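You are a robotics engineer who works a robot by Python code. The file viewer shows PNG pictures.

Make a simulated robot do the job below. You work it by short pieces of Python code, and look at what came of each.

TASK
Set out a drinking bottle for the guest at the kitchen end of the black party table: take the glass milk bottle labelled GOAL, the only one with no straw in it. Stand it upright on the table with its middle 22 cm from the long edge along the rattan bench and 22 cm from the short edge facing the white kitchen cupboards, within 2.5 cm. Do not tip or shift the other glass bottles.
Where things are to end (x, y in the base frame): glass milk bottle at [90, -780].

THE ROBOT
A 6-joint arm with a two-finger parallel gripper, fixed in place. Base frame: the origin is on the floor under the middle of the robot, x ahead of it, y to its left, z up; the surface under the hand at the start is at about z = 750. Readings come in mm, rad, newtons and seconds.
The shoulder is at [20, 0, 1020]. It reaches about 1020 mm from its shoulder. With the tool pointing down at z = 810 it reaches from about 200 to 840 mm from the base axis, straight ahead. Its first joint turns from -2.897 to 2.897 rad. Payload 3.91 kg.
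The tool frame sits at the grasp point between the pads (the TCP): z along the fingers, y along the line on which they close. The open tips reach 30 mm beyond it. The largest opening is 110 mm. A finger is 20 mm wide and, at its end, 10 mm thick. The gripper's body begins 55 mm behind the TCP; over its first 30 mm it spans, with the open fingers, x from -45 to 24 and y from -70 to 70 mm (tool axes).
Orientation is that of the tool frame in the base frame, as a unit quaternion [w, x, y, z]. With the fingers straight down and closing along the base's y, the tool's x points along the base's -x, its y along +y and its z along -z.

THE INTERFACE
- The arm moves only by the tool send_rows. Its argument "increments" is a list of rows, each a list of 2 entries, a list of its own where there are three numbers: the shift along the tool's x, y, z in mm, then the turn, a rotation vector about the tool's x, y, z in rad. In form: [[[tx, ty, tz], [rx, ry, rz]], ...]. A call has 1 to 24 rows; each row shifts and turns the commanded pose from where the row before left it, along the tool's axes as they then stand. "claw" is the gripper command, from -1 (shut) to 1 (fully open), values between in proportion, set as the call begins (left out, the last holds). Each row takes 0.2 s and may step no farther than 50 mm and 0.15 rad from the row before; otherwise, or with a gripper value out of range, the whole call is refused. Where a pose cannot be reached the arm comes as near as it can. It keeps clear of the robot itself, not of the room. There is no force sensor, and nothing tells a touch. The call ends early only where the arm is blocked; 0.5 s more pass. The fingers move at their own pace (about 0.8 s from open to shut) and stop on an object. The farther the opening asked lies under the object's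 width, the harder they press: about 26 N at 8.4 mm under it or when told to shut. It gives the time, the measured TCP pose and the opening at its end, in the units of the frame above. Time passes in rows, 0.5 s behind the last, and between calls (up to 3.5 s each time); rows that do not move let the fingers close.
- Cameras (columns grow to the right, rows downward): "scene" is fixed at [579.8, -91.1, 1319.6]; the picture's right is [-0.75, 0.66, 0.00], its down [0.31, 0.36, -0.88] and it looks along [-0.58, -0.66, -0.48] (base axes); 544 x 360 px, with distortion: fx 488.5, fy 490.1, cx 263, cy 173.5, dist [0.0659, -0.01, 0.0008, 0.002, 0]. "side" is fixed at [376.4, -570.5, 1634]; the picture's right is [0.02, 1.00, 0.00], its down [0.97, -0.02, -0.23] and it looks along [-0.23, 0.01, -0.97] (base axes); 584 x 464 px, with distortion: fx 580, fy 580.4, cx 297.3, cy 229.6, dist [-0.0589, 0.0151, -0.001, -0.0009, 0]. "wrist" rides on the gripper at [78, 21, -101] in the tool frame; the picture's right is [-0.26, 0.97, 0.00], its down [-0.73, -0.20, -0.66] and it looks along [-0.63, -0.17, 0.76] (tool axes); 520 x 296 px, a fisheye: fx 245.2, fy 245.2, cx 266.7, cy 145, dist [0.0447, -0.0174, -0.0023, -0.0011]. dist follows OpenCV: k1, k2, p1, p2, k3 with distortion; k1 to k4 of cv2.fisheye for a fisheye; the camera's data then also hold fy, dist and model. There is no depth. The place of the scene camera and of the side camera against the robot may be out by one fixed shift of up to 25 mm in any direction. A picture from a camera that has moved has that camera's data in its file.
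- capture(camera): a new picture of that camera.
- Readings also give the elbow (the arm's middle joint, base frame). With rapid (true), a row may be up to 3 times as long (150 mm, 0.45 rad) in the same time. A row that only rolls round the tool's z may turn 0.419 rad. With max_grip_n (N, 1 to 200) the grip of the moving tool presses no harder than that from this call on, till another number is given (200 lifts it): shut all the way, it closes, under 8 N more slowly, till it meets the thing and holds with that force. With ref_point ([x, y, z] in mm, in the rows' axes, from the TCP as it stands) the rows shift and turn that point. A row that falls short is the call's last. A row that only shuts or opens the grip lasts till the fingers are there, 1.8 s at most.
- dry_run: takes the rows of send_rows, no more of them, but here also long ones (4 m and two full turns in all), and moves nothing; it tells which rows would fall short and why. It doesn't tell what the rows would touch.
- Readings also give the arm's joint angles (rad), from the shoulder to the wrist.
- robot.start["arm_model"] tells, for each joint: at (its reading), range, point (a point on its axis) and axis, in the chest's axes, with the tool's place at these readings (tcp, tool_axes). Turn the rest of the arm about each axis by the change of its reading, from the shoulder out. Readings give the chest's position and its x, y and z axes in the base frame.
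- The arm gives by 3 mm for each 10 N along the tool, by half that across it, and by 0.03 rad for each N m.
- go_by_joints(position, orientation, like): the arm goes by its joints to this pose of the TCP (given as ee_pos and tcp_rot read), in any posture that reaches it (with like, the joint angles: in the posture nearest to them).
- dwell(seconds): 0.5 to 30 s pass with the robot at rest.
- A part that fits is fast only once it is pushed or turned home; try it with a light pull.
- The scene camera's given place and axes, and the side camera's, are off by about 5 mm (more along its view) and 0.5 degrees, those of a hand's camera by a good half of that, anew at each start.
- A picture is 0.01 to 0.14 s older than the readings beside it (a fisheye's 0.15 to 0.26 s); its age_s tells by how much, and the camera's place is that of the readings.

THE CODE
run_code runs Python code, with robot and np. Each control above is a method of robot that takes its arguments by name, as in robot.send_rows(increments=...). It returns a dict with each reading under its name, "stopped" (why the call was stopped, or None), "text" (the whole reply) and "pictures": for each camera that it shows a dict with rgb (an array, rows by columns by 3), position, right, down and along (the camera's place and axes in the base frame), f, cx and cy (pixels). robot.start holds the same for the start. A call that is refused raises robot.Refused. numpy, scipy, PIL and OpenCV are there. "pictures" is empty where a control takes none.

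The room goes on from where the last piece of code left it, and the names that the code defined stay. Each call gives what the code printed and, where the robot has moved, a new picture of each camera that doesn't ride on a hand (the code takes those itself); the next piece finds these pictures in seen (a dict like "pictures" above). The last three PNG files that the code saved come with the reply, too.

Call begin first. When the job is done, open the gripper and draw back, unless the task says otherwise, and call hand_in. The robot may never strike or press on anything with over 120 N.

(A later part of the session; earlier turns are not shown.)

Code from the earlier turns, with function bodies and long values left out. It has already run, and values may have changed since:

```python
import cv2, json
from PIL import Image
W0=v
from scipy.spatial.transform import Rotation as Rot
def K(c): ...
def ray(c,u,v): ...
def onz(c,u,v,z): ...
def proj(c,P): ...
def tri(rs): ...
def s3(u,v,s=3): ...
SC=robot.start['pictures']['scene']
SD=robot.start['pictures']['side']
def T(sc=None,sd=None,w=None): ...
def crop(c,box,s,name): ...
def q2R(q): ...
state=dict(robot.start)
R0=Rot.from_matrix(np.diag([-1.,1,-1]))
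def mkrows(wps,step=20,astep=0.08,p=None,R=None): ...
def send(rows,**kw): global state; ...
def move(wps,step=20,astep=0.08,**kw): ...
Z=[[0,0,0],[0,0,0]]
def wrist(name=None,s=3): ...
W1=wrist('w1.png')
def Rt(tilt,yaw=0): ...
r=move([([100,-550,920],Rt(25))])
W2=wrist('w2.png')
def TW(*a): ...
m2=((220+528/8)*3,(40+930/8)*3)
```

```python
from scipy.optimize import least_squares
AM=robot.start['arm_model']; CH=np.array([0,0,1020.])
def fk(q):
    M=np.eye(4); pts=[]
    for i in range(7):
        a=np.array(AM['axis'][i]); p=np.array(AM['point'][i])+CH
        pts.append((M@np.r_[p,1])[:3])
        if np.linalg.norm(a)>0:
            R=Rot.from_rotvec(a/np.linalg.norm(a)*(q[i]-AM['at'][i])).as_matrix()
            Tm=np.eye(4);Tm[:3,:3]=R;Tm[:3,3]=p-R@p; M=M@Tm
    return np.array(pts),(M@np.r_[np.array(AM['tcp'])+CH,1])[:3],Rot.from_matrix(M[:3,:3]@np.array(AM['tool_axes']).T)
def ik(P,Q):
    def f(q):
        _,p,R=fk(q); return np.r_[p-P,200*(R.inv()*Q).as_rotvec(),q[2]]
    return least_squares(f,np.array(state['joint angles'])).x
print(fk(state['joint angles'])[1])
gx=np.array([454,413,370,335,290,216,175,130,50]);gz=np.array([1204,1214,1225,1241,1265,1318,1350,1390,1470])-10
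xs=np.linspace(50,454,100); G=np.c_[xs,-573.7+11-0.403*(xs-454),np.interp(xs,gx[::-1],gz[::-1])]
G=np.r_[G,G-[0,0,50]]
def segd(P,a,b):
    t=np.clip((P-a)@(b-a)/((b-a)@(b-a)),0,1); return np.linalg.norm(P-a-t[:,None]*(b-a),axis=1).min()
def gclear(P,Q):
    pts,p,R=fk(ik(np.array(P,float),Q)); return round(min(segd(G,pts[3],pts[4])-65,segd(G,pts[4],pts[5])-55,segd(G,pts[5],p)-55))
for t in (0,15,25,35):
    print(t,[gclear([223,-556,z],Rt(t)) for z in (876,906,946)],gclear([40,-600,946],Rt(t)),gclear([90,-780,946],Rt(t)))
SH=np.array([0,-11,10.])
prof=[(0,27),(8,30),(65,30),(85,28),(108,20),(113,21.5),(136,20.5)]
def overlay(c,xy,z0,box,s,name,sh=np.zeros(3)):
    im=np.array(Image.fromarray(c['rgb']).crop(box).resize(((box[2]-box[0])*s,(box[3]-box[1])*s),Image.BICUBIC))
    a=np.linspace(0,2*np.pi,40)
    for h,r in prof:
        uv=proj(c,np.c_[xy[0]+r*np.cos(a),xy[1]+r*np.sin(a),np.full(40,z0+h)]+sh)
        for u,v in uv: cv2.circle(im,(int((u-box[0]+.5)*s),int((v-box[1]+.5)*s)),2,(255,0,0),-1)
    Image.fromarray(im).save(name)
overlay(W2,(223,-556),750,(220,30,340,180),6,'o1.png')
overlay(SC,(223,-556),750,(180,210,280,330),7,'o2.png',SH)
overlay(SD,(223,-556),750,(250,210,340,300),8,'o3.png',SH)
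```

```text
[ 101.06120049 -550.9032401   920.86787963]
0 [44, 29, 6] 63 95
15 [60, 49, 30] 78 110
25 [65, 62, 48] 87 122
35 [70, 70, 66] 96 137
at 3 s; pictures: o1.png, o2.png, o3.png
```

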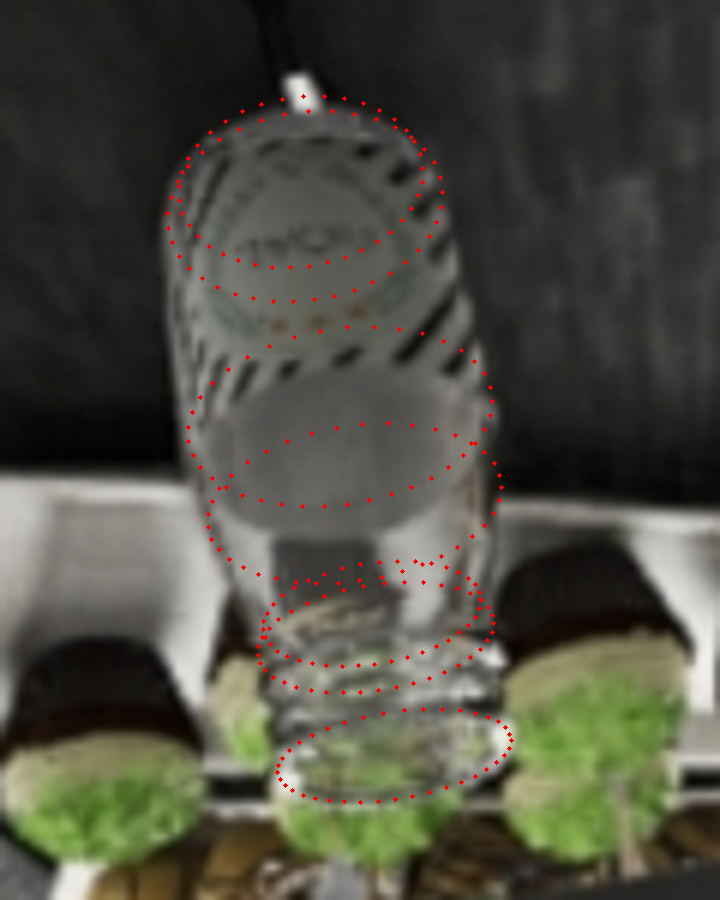

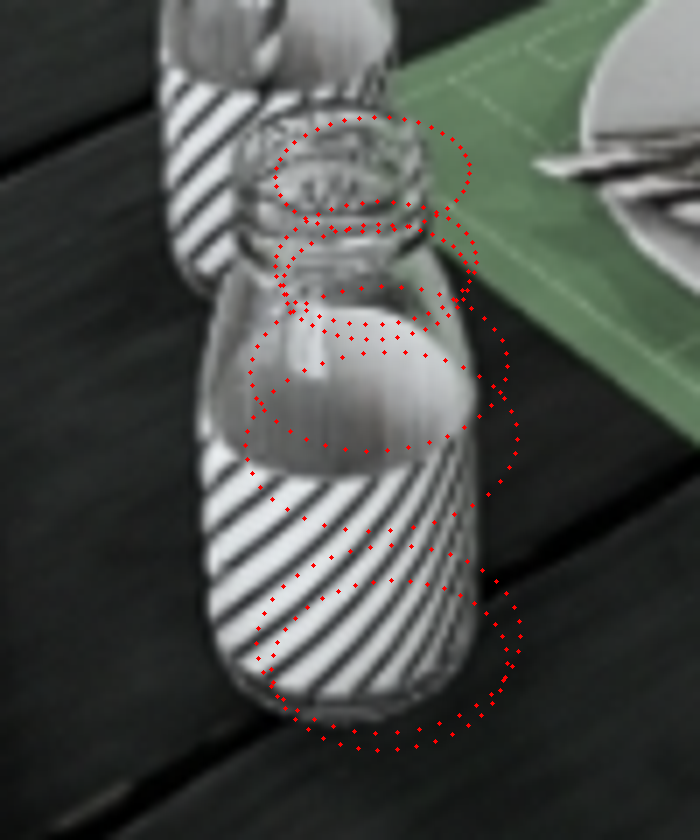

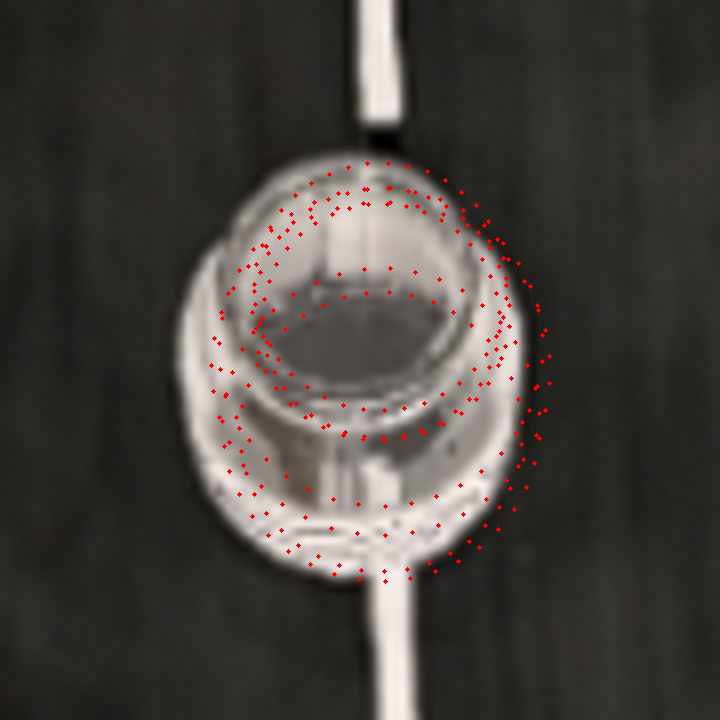

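```python
r=move([([160,-555,890],Rt(25))],step=15)
W3=wrist('w3.png')
r=move([([222,-555,877],Rt(25))],step=10)
W4=wrist('w4.png')
sd=robot.capture(camera='side')['pictures']['side']; sc=robot.capture(camera='scene')['pictures']['scene']
a=Image.fromarray(sd['rgb']).crop((220,160,380,310)).resize((960,900),Image.BICUBIC)
b=Image.fromarray(sc['rgb']).crop((150,170,310,320)).resize((960,900),Image.BICUBIC)
Image.fromarray(np.hstack([np.array(a),np.array(b)])).save('ab.png')
```

```text
4.8 [159.7, -554.1, 889.4] [0.217, 0.001, 0.976, 0.002] 109.9 [47.5, -261.7, 1347.9] [1.473, 0.745, 0.0, 1.497, 0.552, 0.934, -1.812]
6.7 [220.9, -553.0, 877.1] [0.216, 0.0, 0.976, -0.004] 109.9 [77.2, -268.3, 1337.8] [1.365, 0.78, 0.0, 1.478, 0.572, 0.866, -1.74]
at 7 s; pictures: scene, side, w3.png, w4.png, ab.png
```

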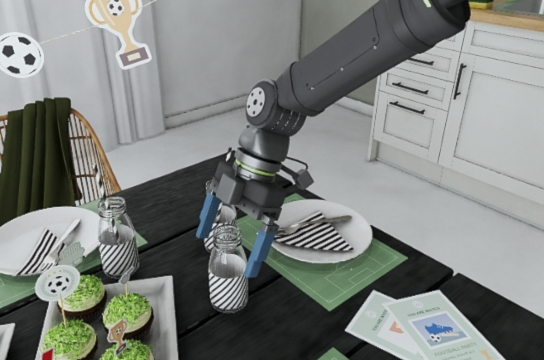

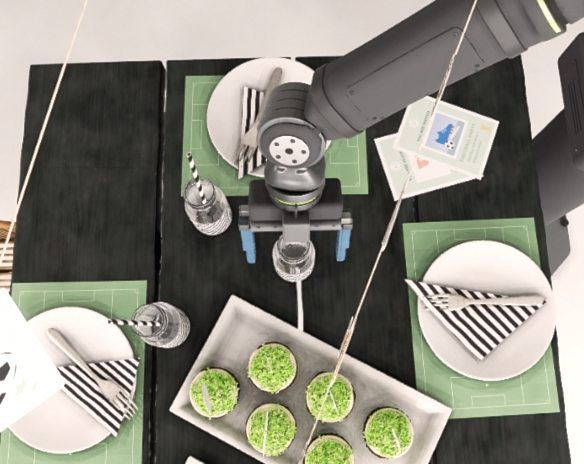

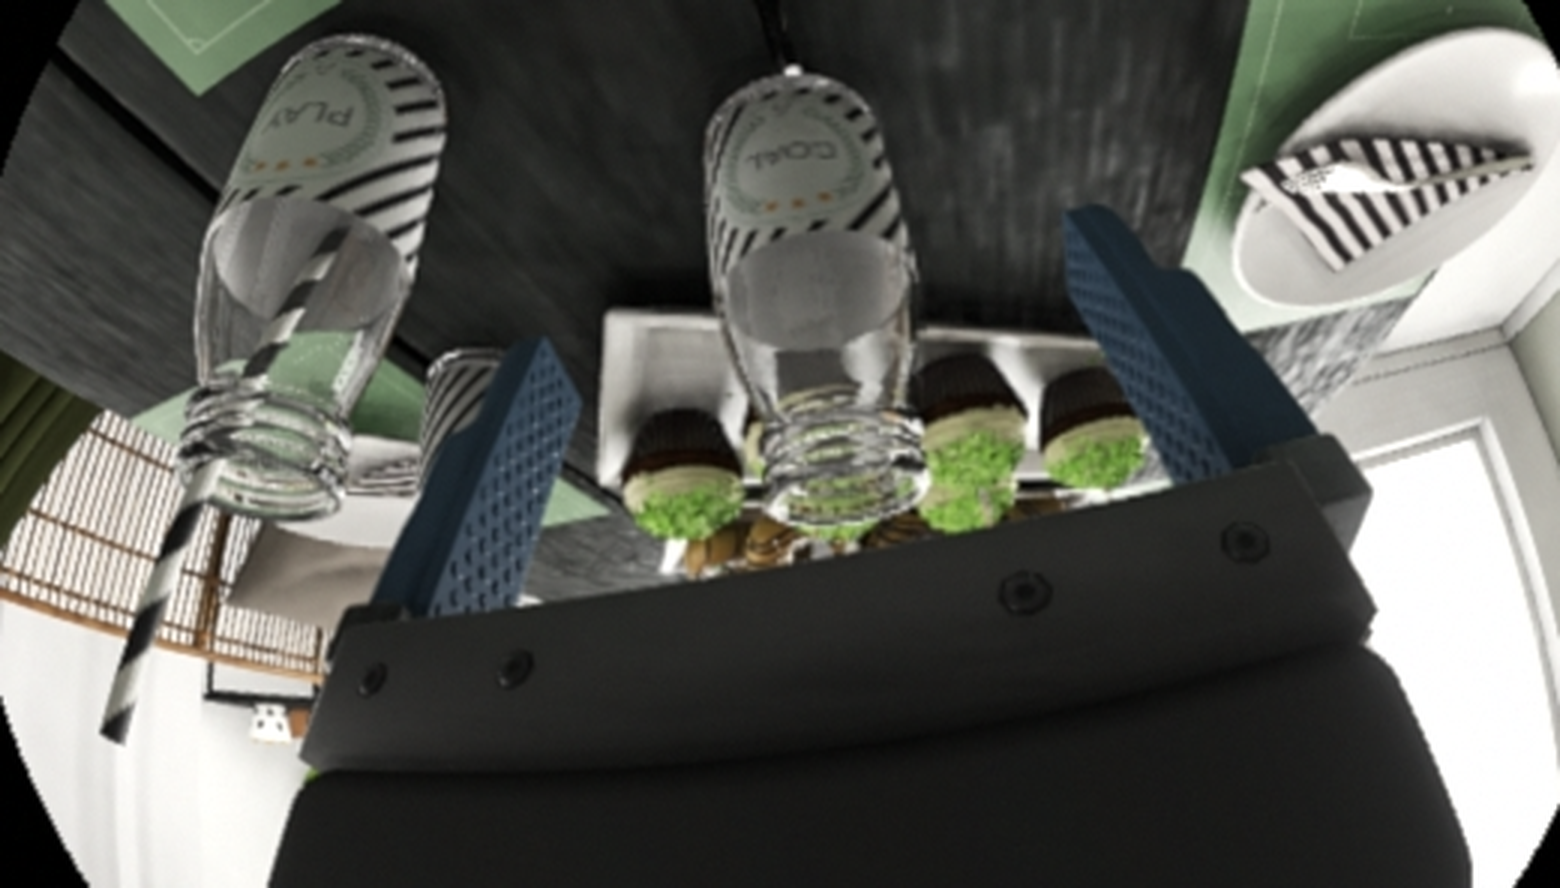

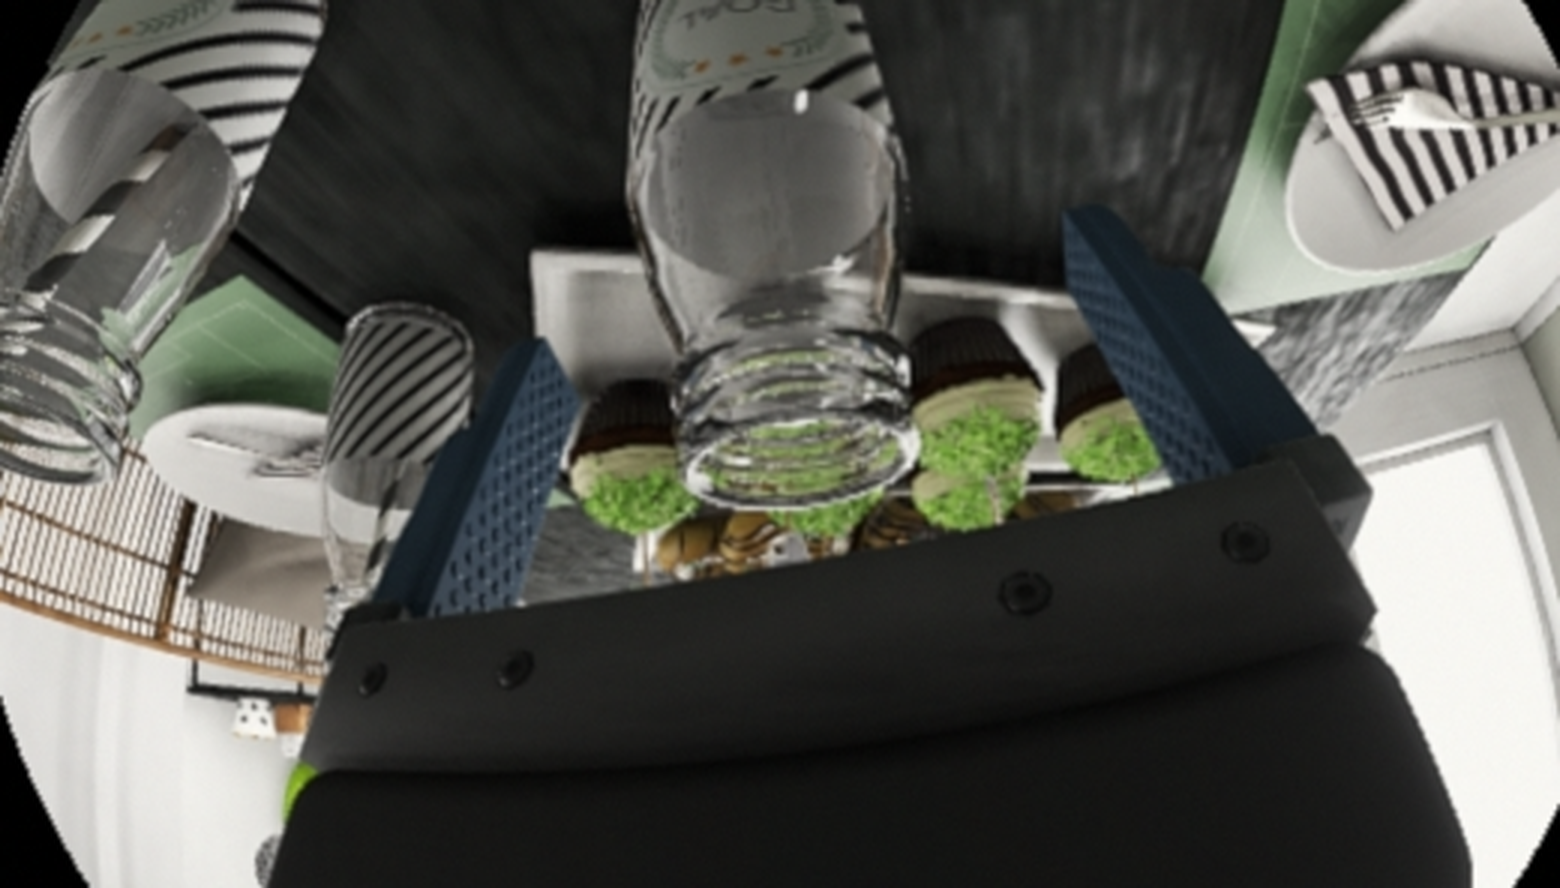

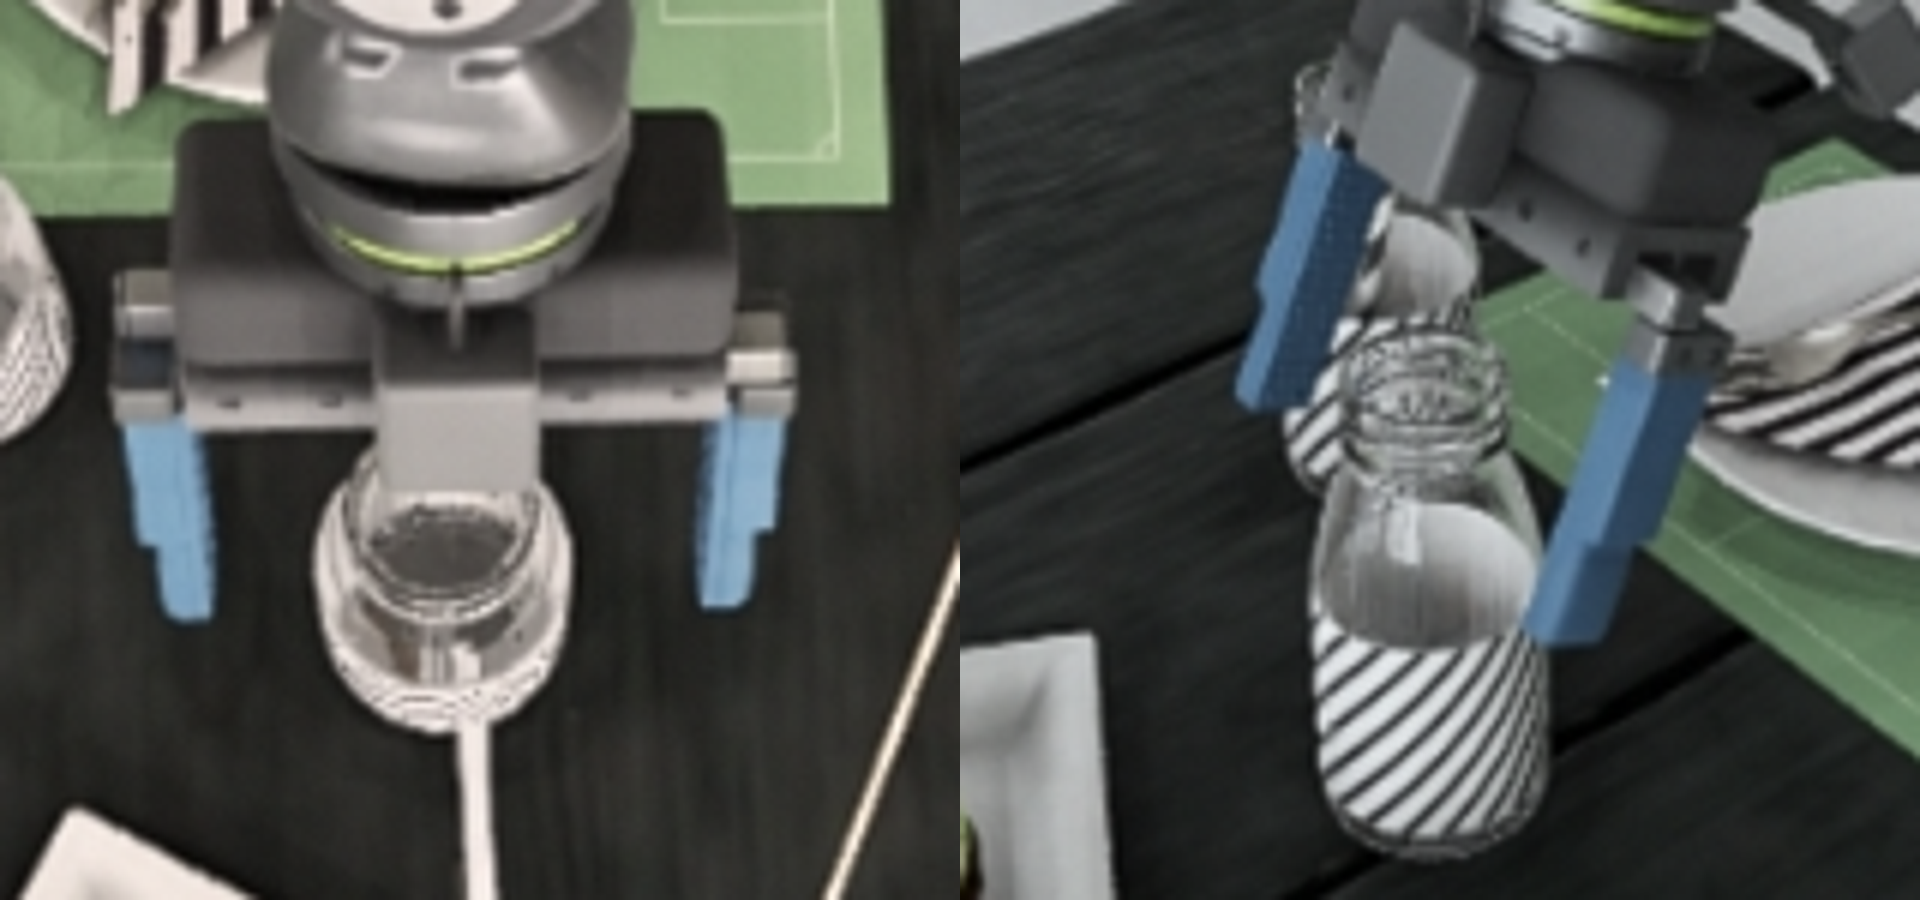

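```python
def sdp(u,v): return ray(SD,220+(u+.5)/6-.5,160+(v+.5)/6-.5)
def scp(u,v): return ray(SC,150+(u-960+.5)/6-.5,170+(v+.5)/6-.5)
# front-outer tip corners
ta=tri([sdp(185,615),scp(1245,402)]); tb=tri([sdp(728,603),scp(1548,640)])
print(ta,tb)
R=q2R(state['tcp_rot']); p=np.array(state['ee_pos'])
print('true',p+R.apply([-9,-60,29]),p+R.apply([-9,60,29]))
print('mouth fixed',tri([ray(SD,250+352/8-.5,210+285/8-.5),ray(SC,180+332/7-.5,210+168/7-.5)]))
print('mouth wrist',TW((W0,(832,418)),(W2,m2),(W3,(848,492)),(W4,(801,462))))
overlay(W4,(223,-556),750,(190,0,330,190),6,'o1.png')
```

```text
(array([ 241.1, -631.4,  866.4]), [3.0, 3.0]) (array([ 240.1, -509.4,  864. ]), [2.2, 2.2])
true [ 241.19233183 -613.20911726  855.07538949] [ 241.39984789 -493.21296015  854.13772437]
mouth fixed (array([ 225.4, -573.1,  896.2]), [3.0, 3.0])
mouth wrist (array([ 223.2, -555.6,  886.5]), [1.1, 0.5, 0.4, 1.5])
at 7 s; pictures: o1.png
```

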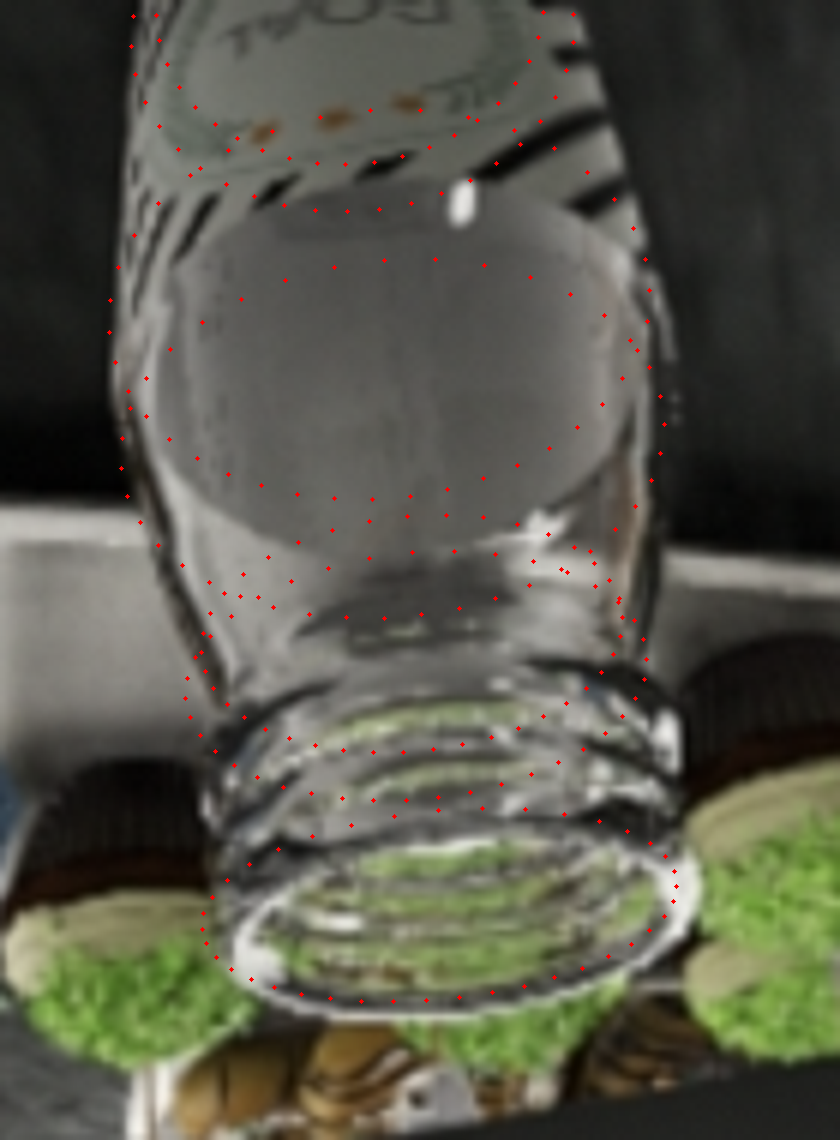

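```python
r=move([([224.5,-555.5,880],Rt(25))],step=10)
r=send([Z]*2,claw=0.05)
W5=wrist('w5.png')
```

```text
7.1 [224.8, -558.2, 879.8] [0.216, 0.002, 0.976, 0.002] 109.9 [74.0, -267.0, 1339.3] [1.361, 0.785, 0.0, 1.459, 0.562, 0.89, -1.717]
8.5 [224.3, -555.4, 881.1] [0.215, 0.002, 0.977, 0.003] 57.3 [80.3, -270.3, 1335.0] [1.361, 0.784, 0.0, 1.459, 0.562, 0.888, -1.717]
at 9 s; pictures: scene, side, w5.png
```

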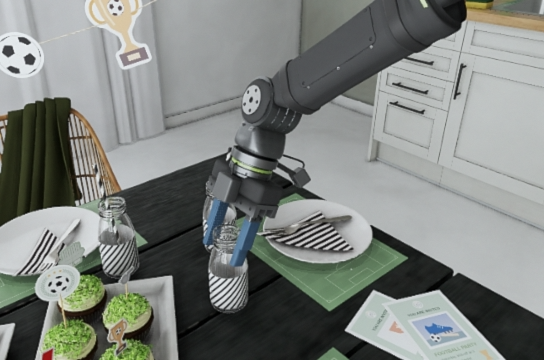

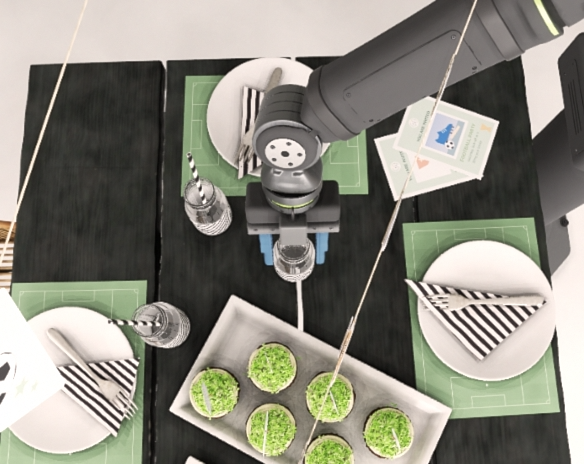

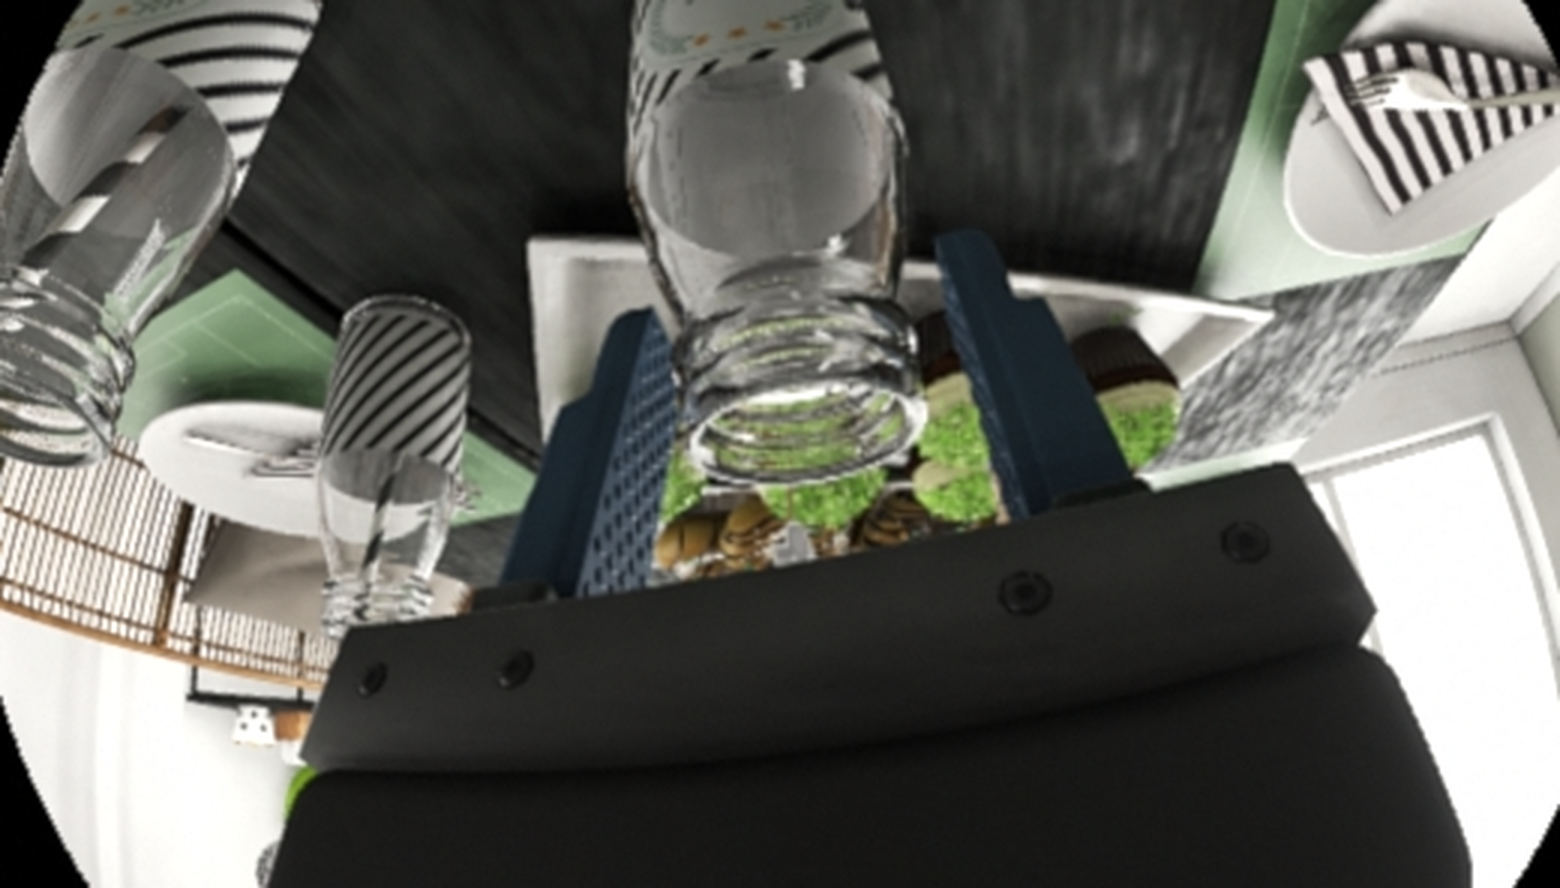

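```python
def ab(name,b1,b2,s=6):
    sd=robot.capture(camera='side')['pictures']['side']; sc=robot.capture(camera='scene')['pictures']['scene']
    a=Image.fromarray(sd['rgb']).crop((b1[0],b1[1],b1[0]+160,b1[1]+160)).resize((160*s,160*s),Image.BICUBIC)
    b=Image.fromarray(sc['rgb']).crop((b2[0],b2[1],b2[0]+160,b2[1]+160)).resize((160*s,160*s),Image.BICUBIC)
    Image.fromarray(np.hstack([np.array(a),np.array(b)])).save(name); return sd,sc
r=send([Z]*6,claw=-1,max_grip_n=25)
W6=wrist('w6.png'); _=ab('ab.png',(220,160),(150,165))
```

```text
10.3 [224.4, -555.7, 881.4] [0.215, -0.001, 0.977, 0.002] 46.9 [80.3, -270.3, 1335.0] [1.361, 0.784, 0.0, 1.459, 0.562, 0.89, -1.721]
at 10 s; pictures: scene, side, w6.png, ab.png
```

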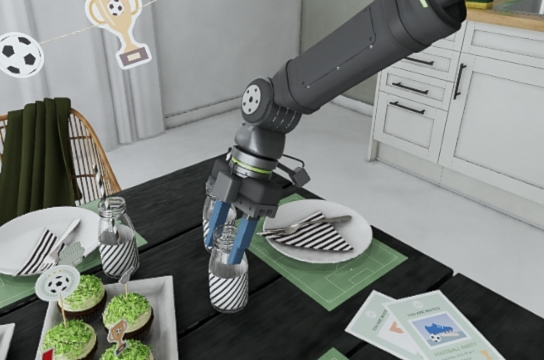

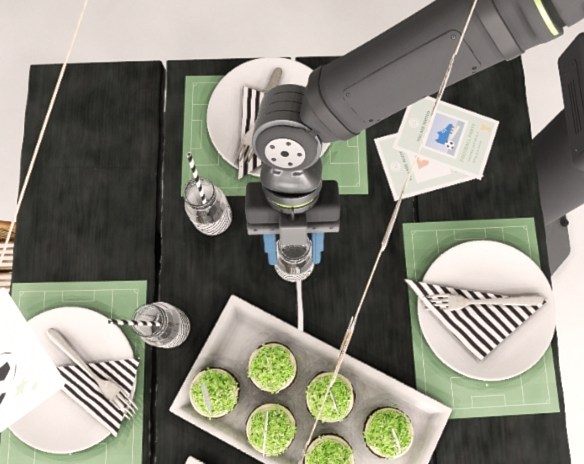

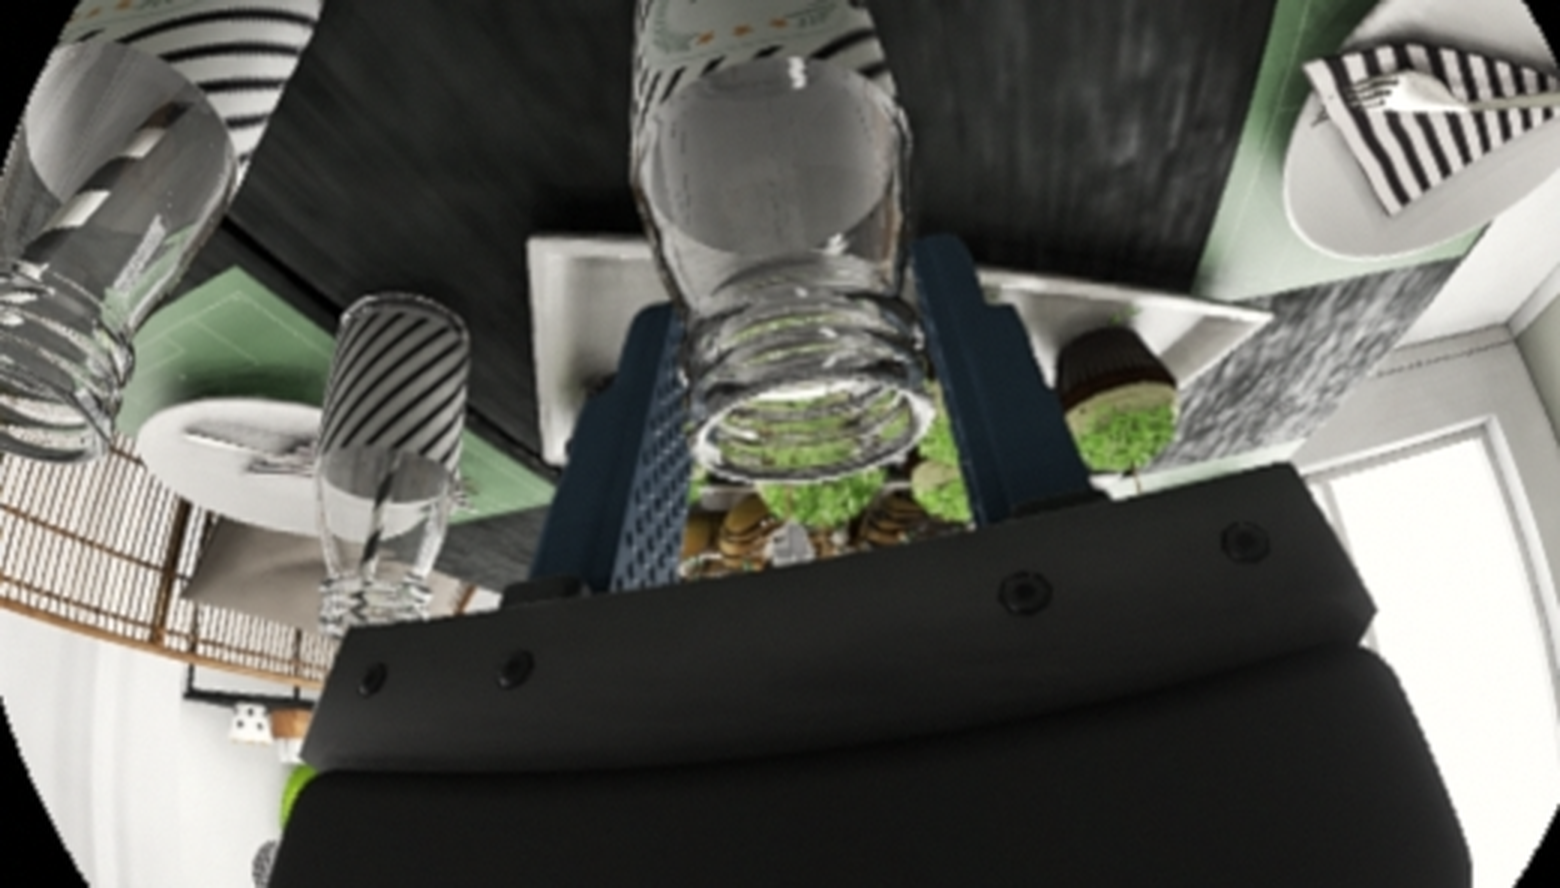

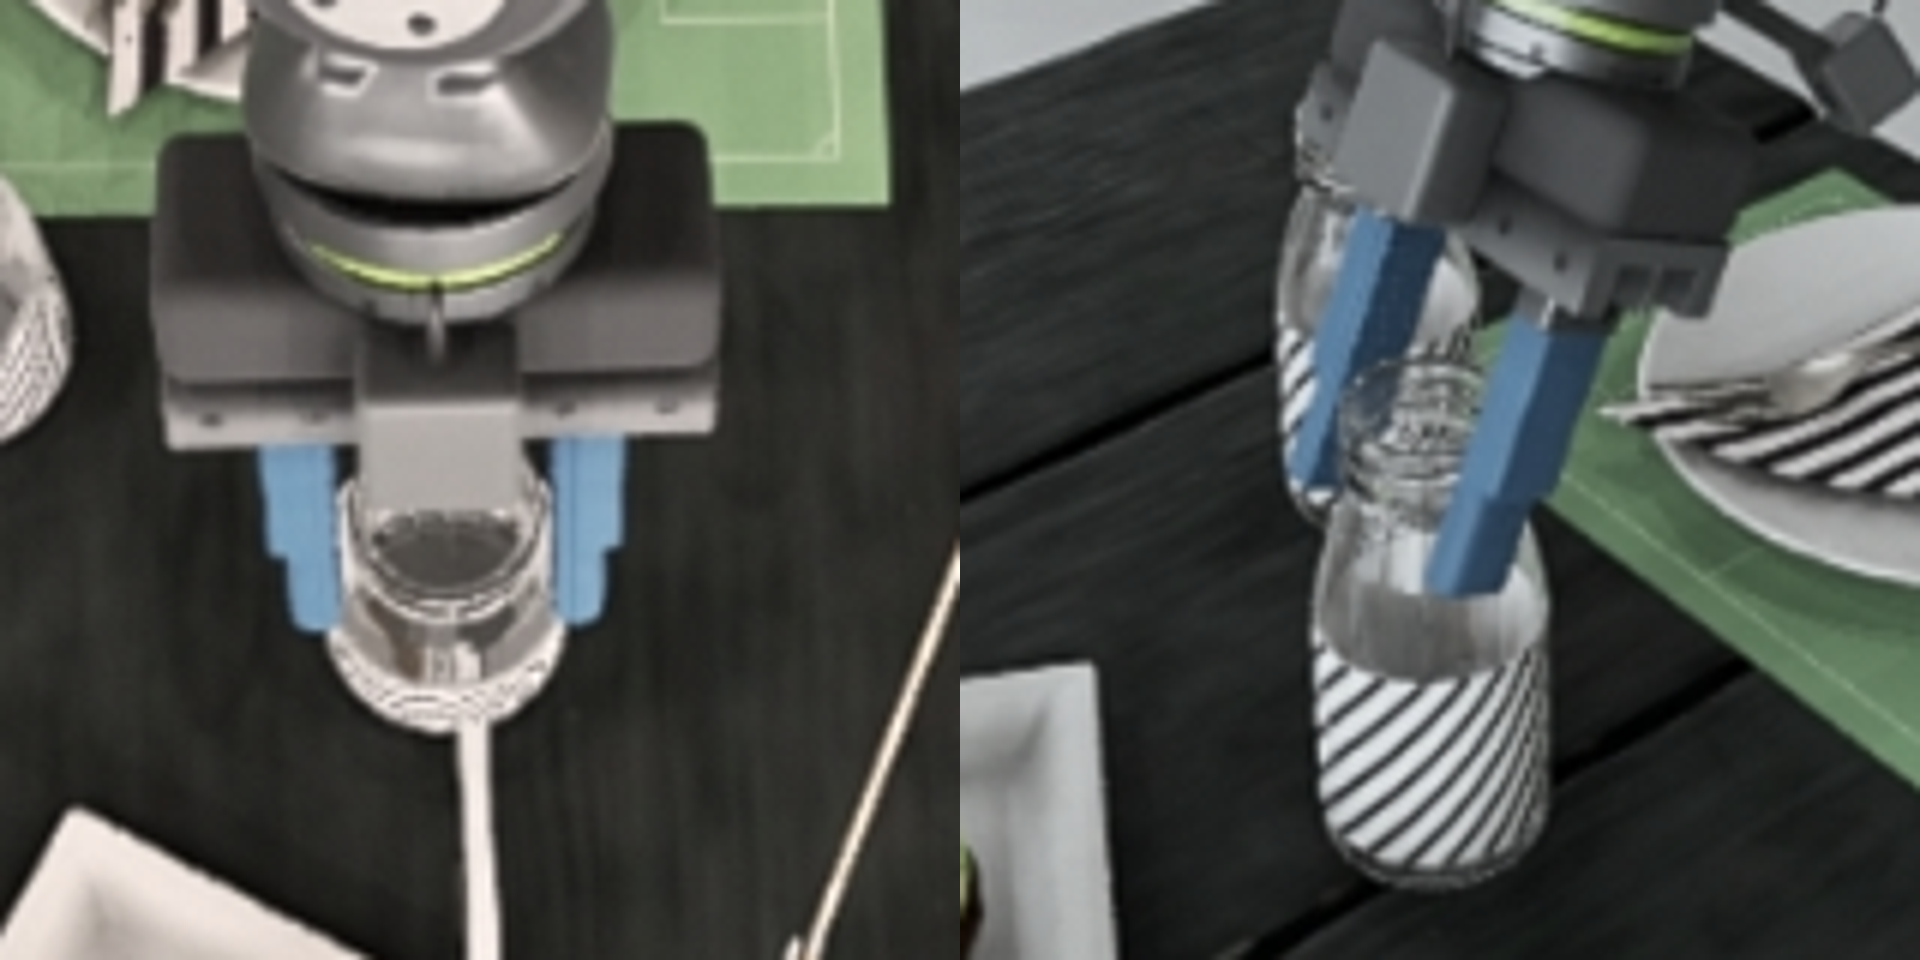

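```python
r=send([Z]*3)
GP=np.array(state['ee_pos']); 
r=move([([224.5,-555.5,901],Rt(25))],step=5)
r=robot.dwell(seconds=1.0); state=r; print(r['ee_pos'],r['gripper_width'])
W7=wrist('w7.png'); _=ab('ab.png',(220,160),(150,165))
```

```text
11.0 [224.4, -555.7, 881.4] [0.215, -0.001, 0.977, 0.002] 46.9 [80.3, -270.3, 1335.0] [1.361, 0.785, 0.0, 1.459, 0.562, 0.89, -1.721]
12.3 [225.8, -555.9, 899.2] [0.217, 0.0, 0.976, 0.0] 43.4 [73.8, -257.3, 1348.2] [1.36, 0.752, 0.0, 1.456, 0.55, 0.918, -1.698]
[225.9, -555.9, 898.8] 43.4
at 13 s; pictures: scene, side, w7.png, ab.png
```

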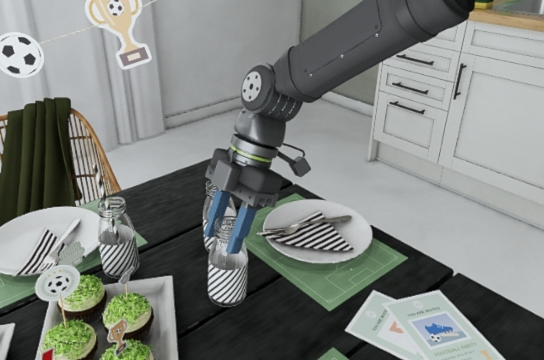

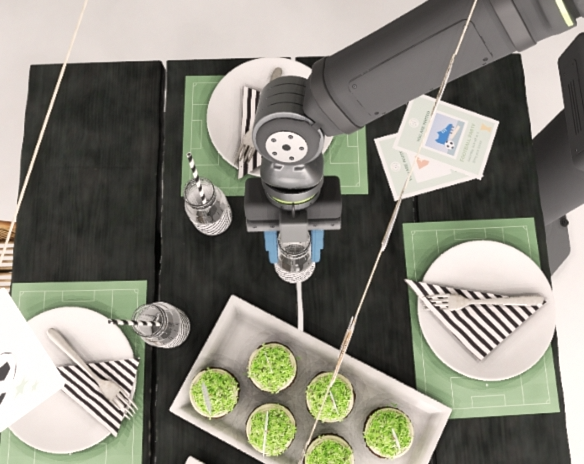

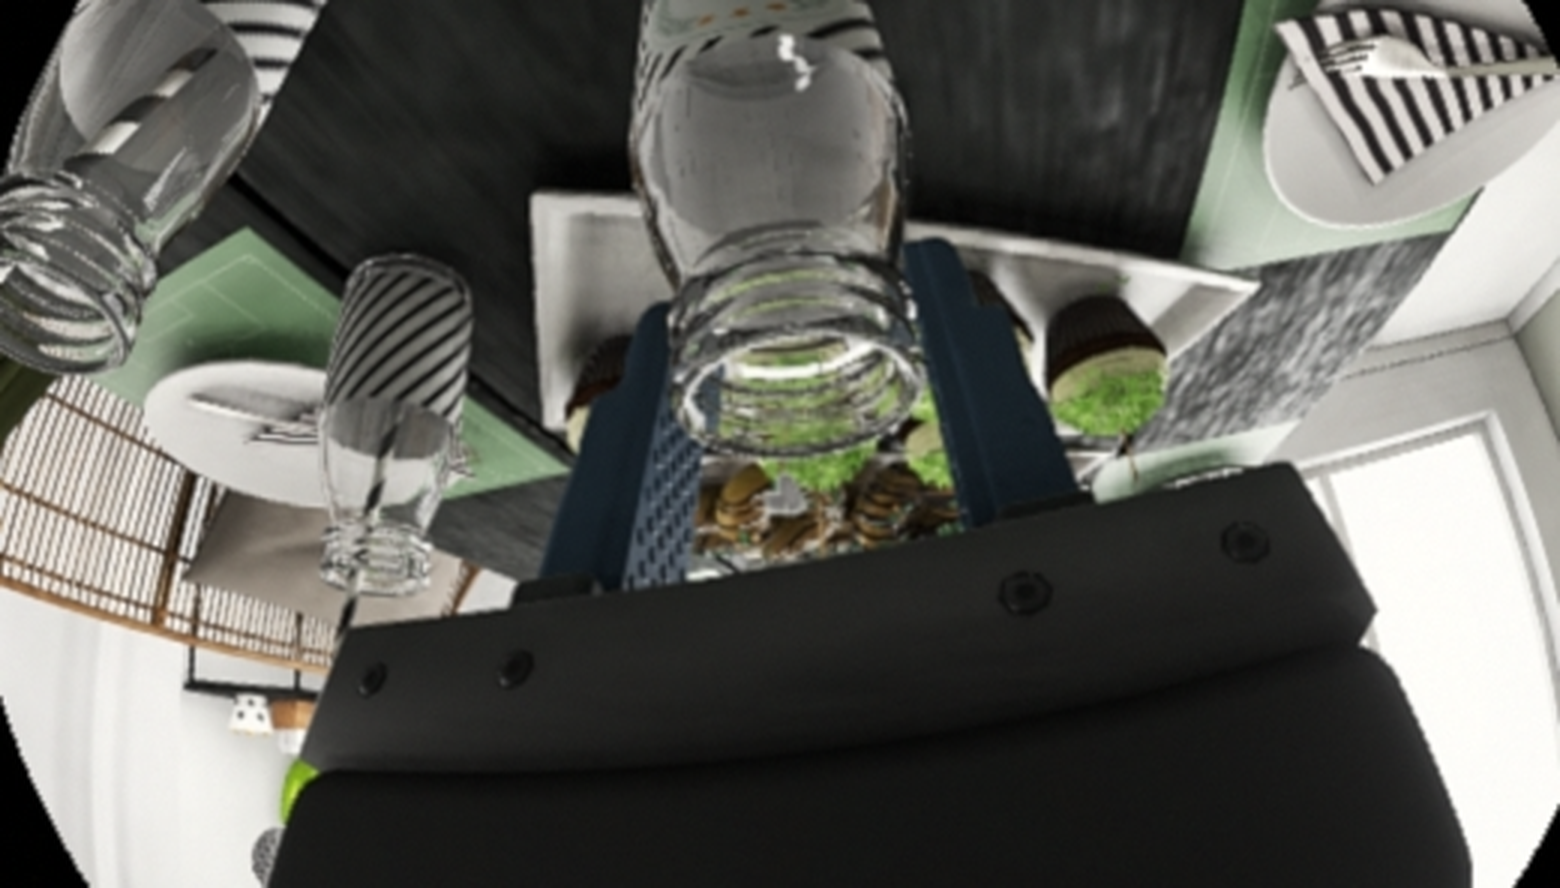

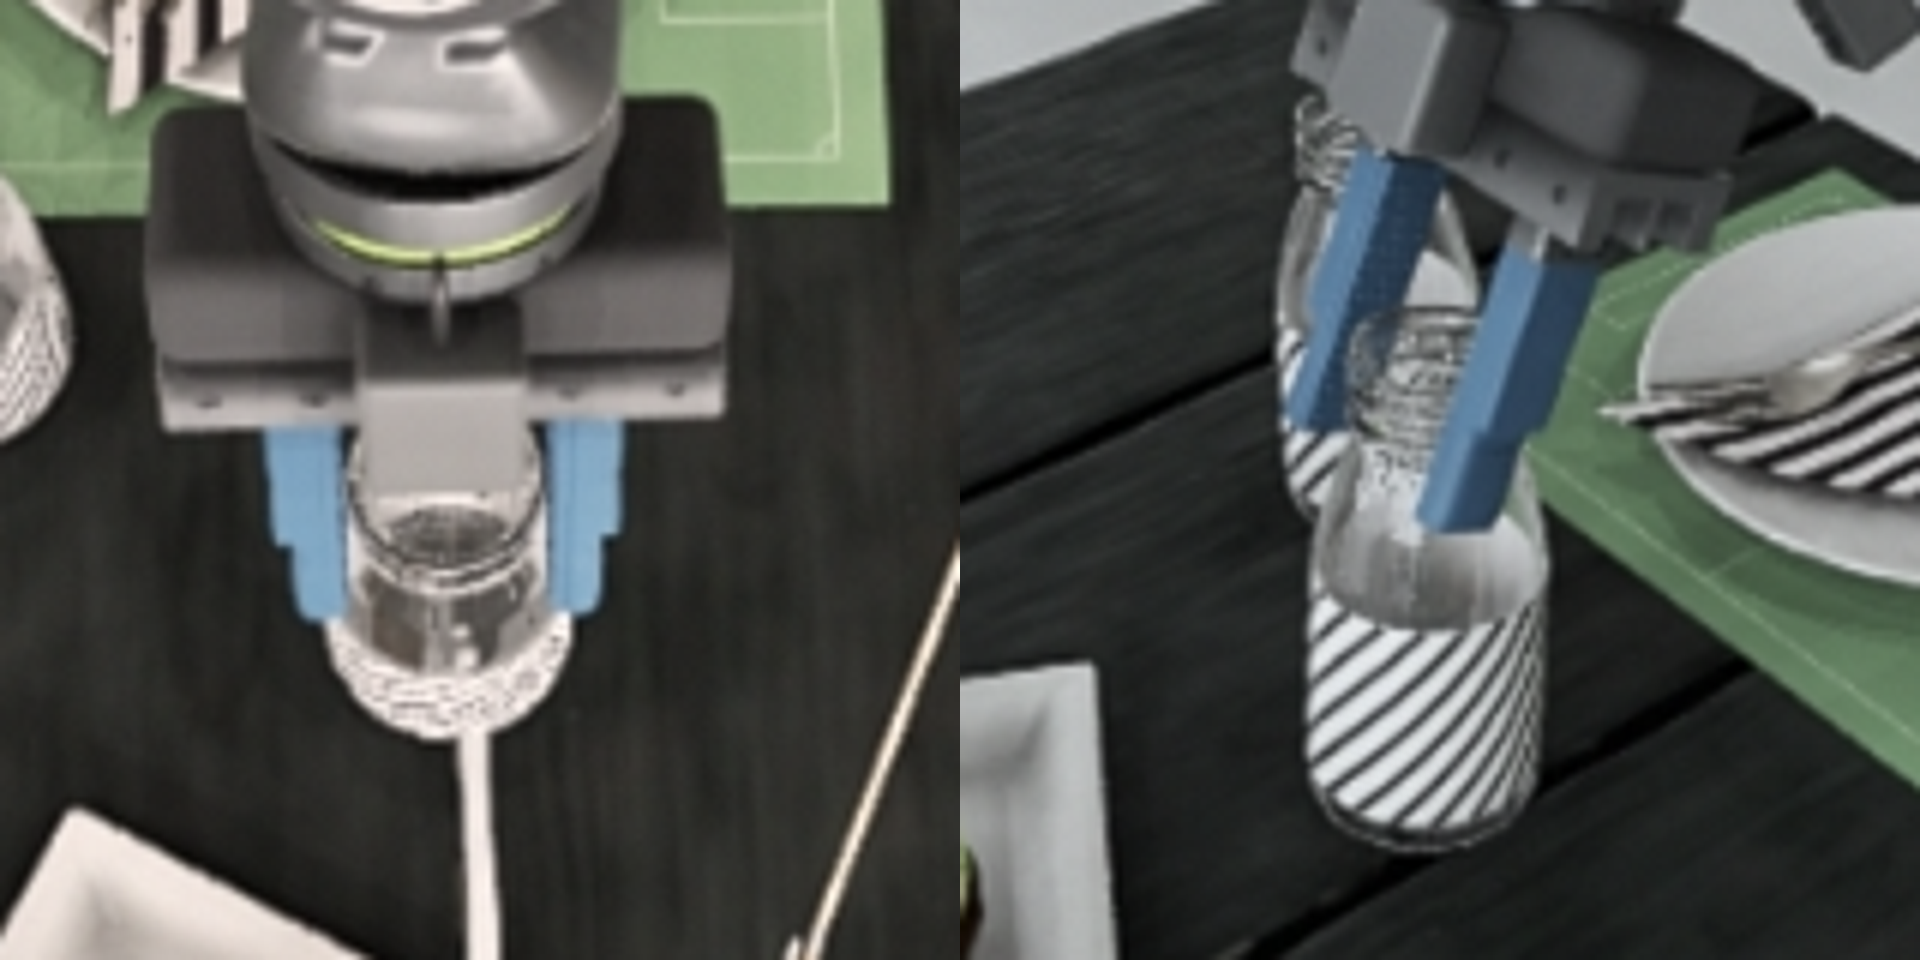

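```python
r=robot.dwell(seconds=3.0); state=r; print(r['ee_pos'],r['gripper_width'])
W8=wrist()
box=(190,0,330,170)
ims=[np.array(Image.fromarray(w['rgb']).crop(box).resize((700,850),Image.BICUBIC)) for w in (W6,W7,W8)]
Image.fromarray(np.hstack(ims)).save('cmp.png')
sc=robot.capture(camera='scene')['pictures']['scene']
box=(190,200,270,325)
ims=[np.array(Image.fromarray(w['rgb']).crop(box).resize((720,1125),Image.BICUBIC)) for w in (SC,sc)]
Image.fromarray(np.hstack(ims)).save('cmp2.png')
```

```text
[225.9, -555.9, 898.8] 43.4
at 16 s; pictures: scene, side, cmp2.png
```

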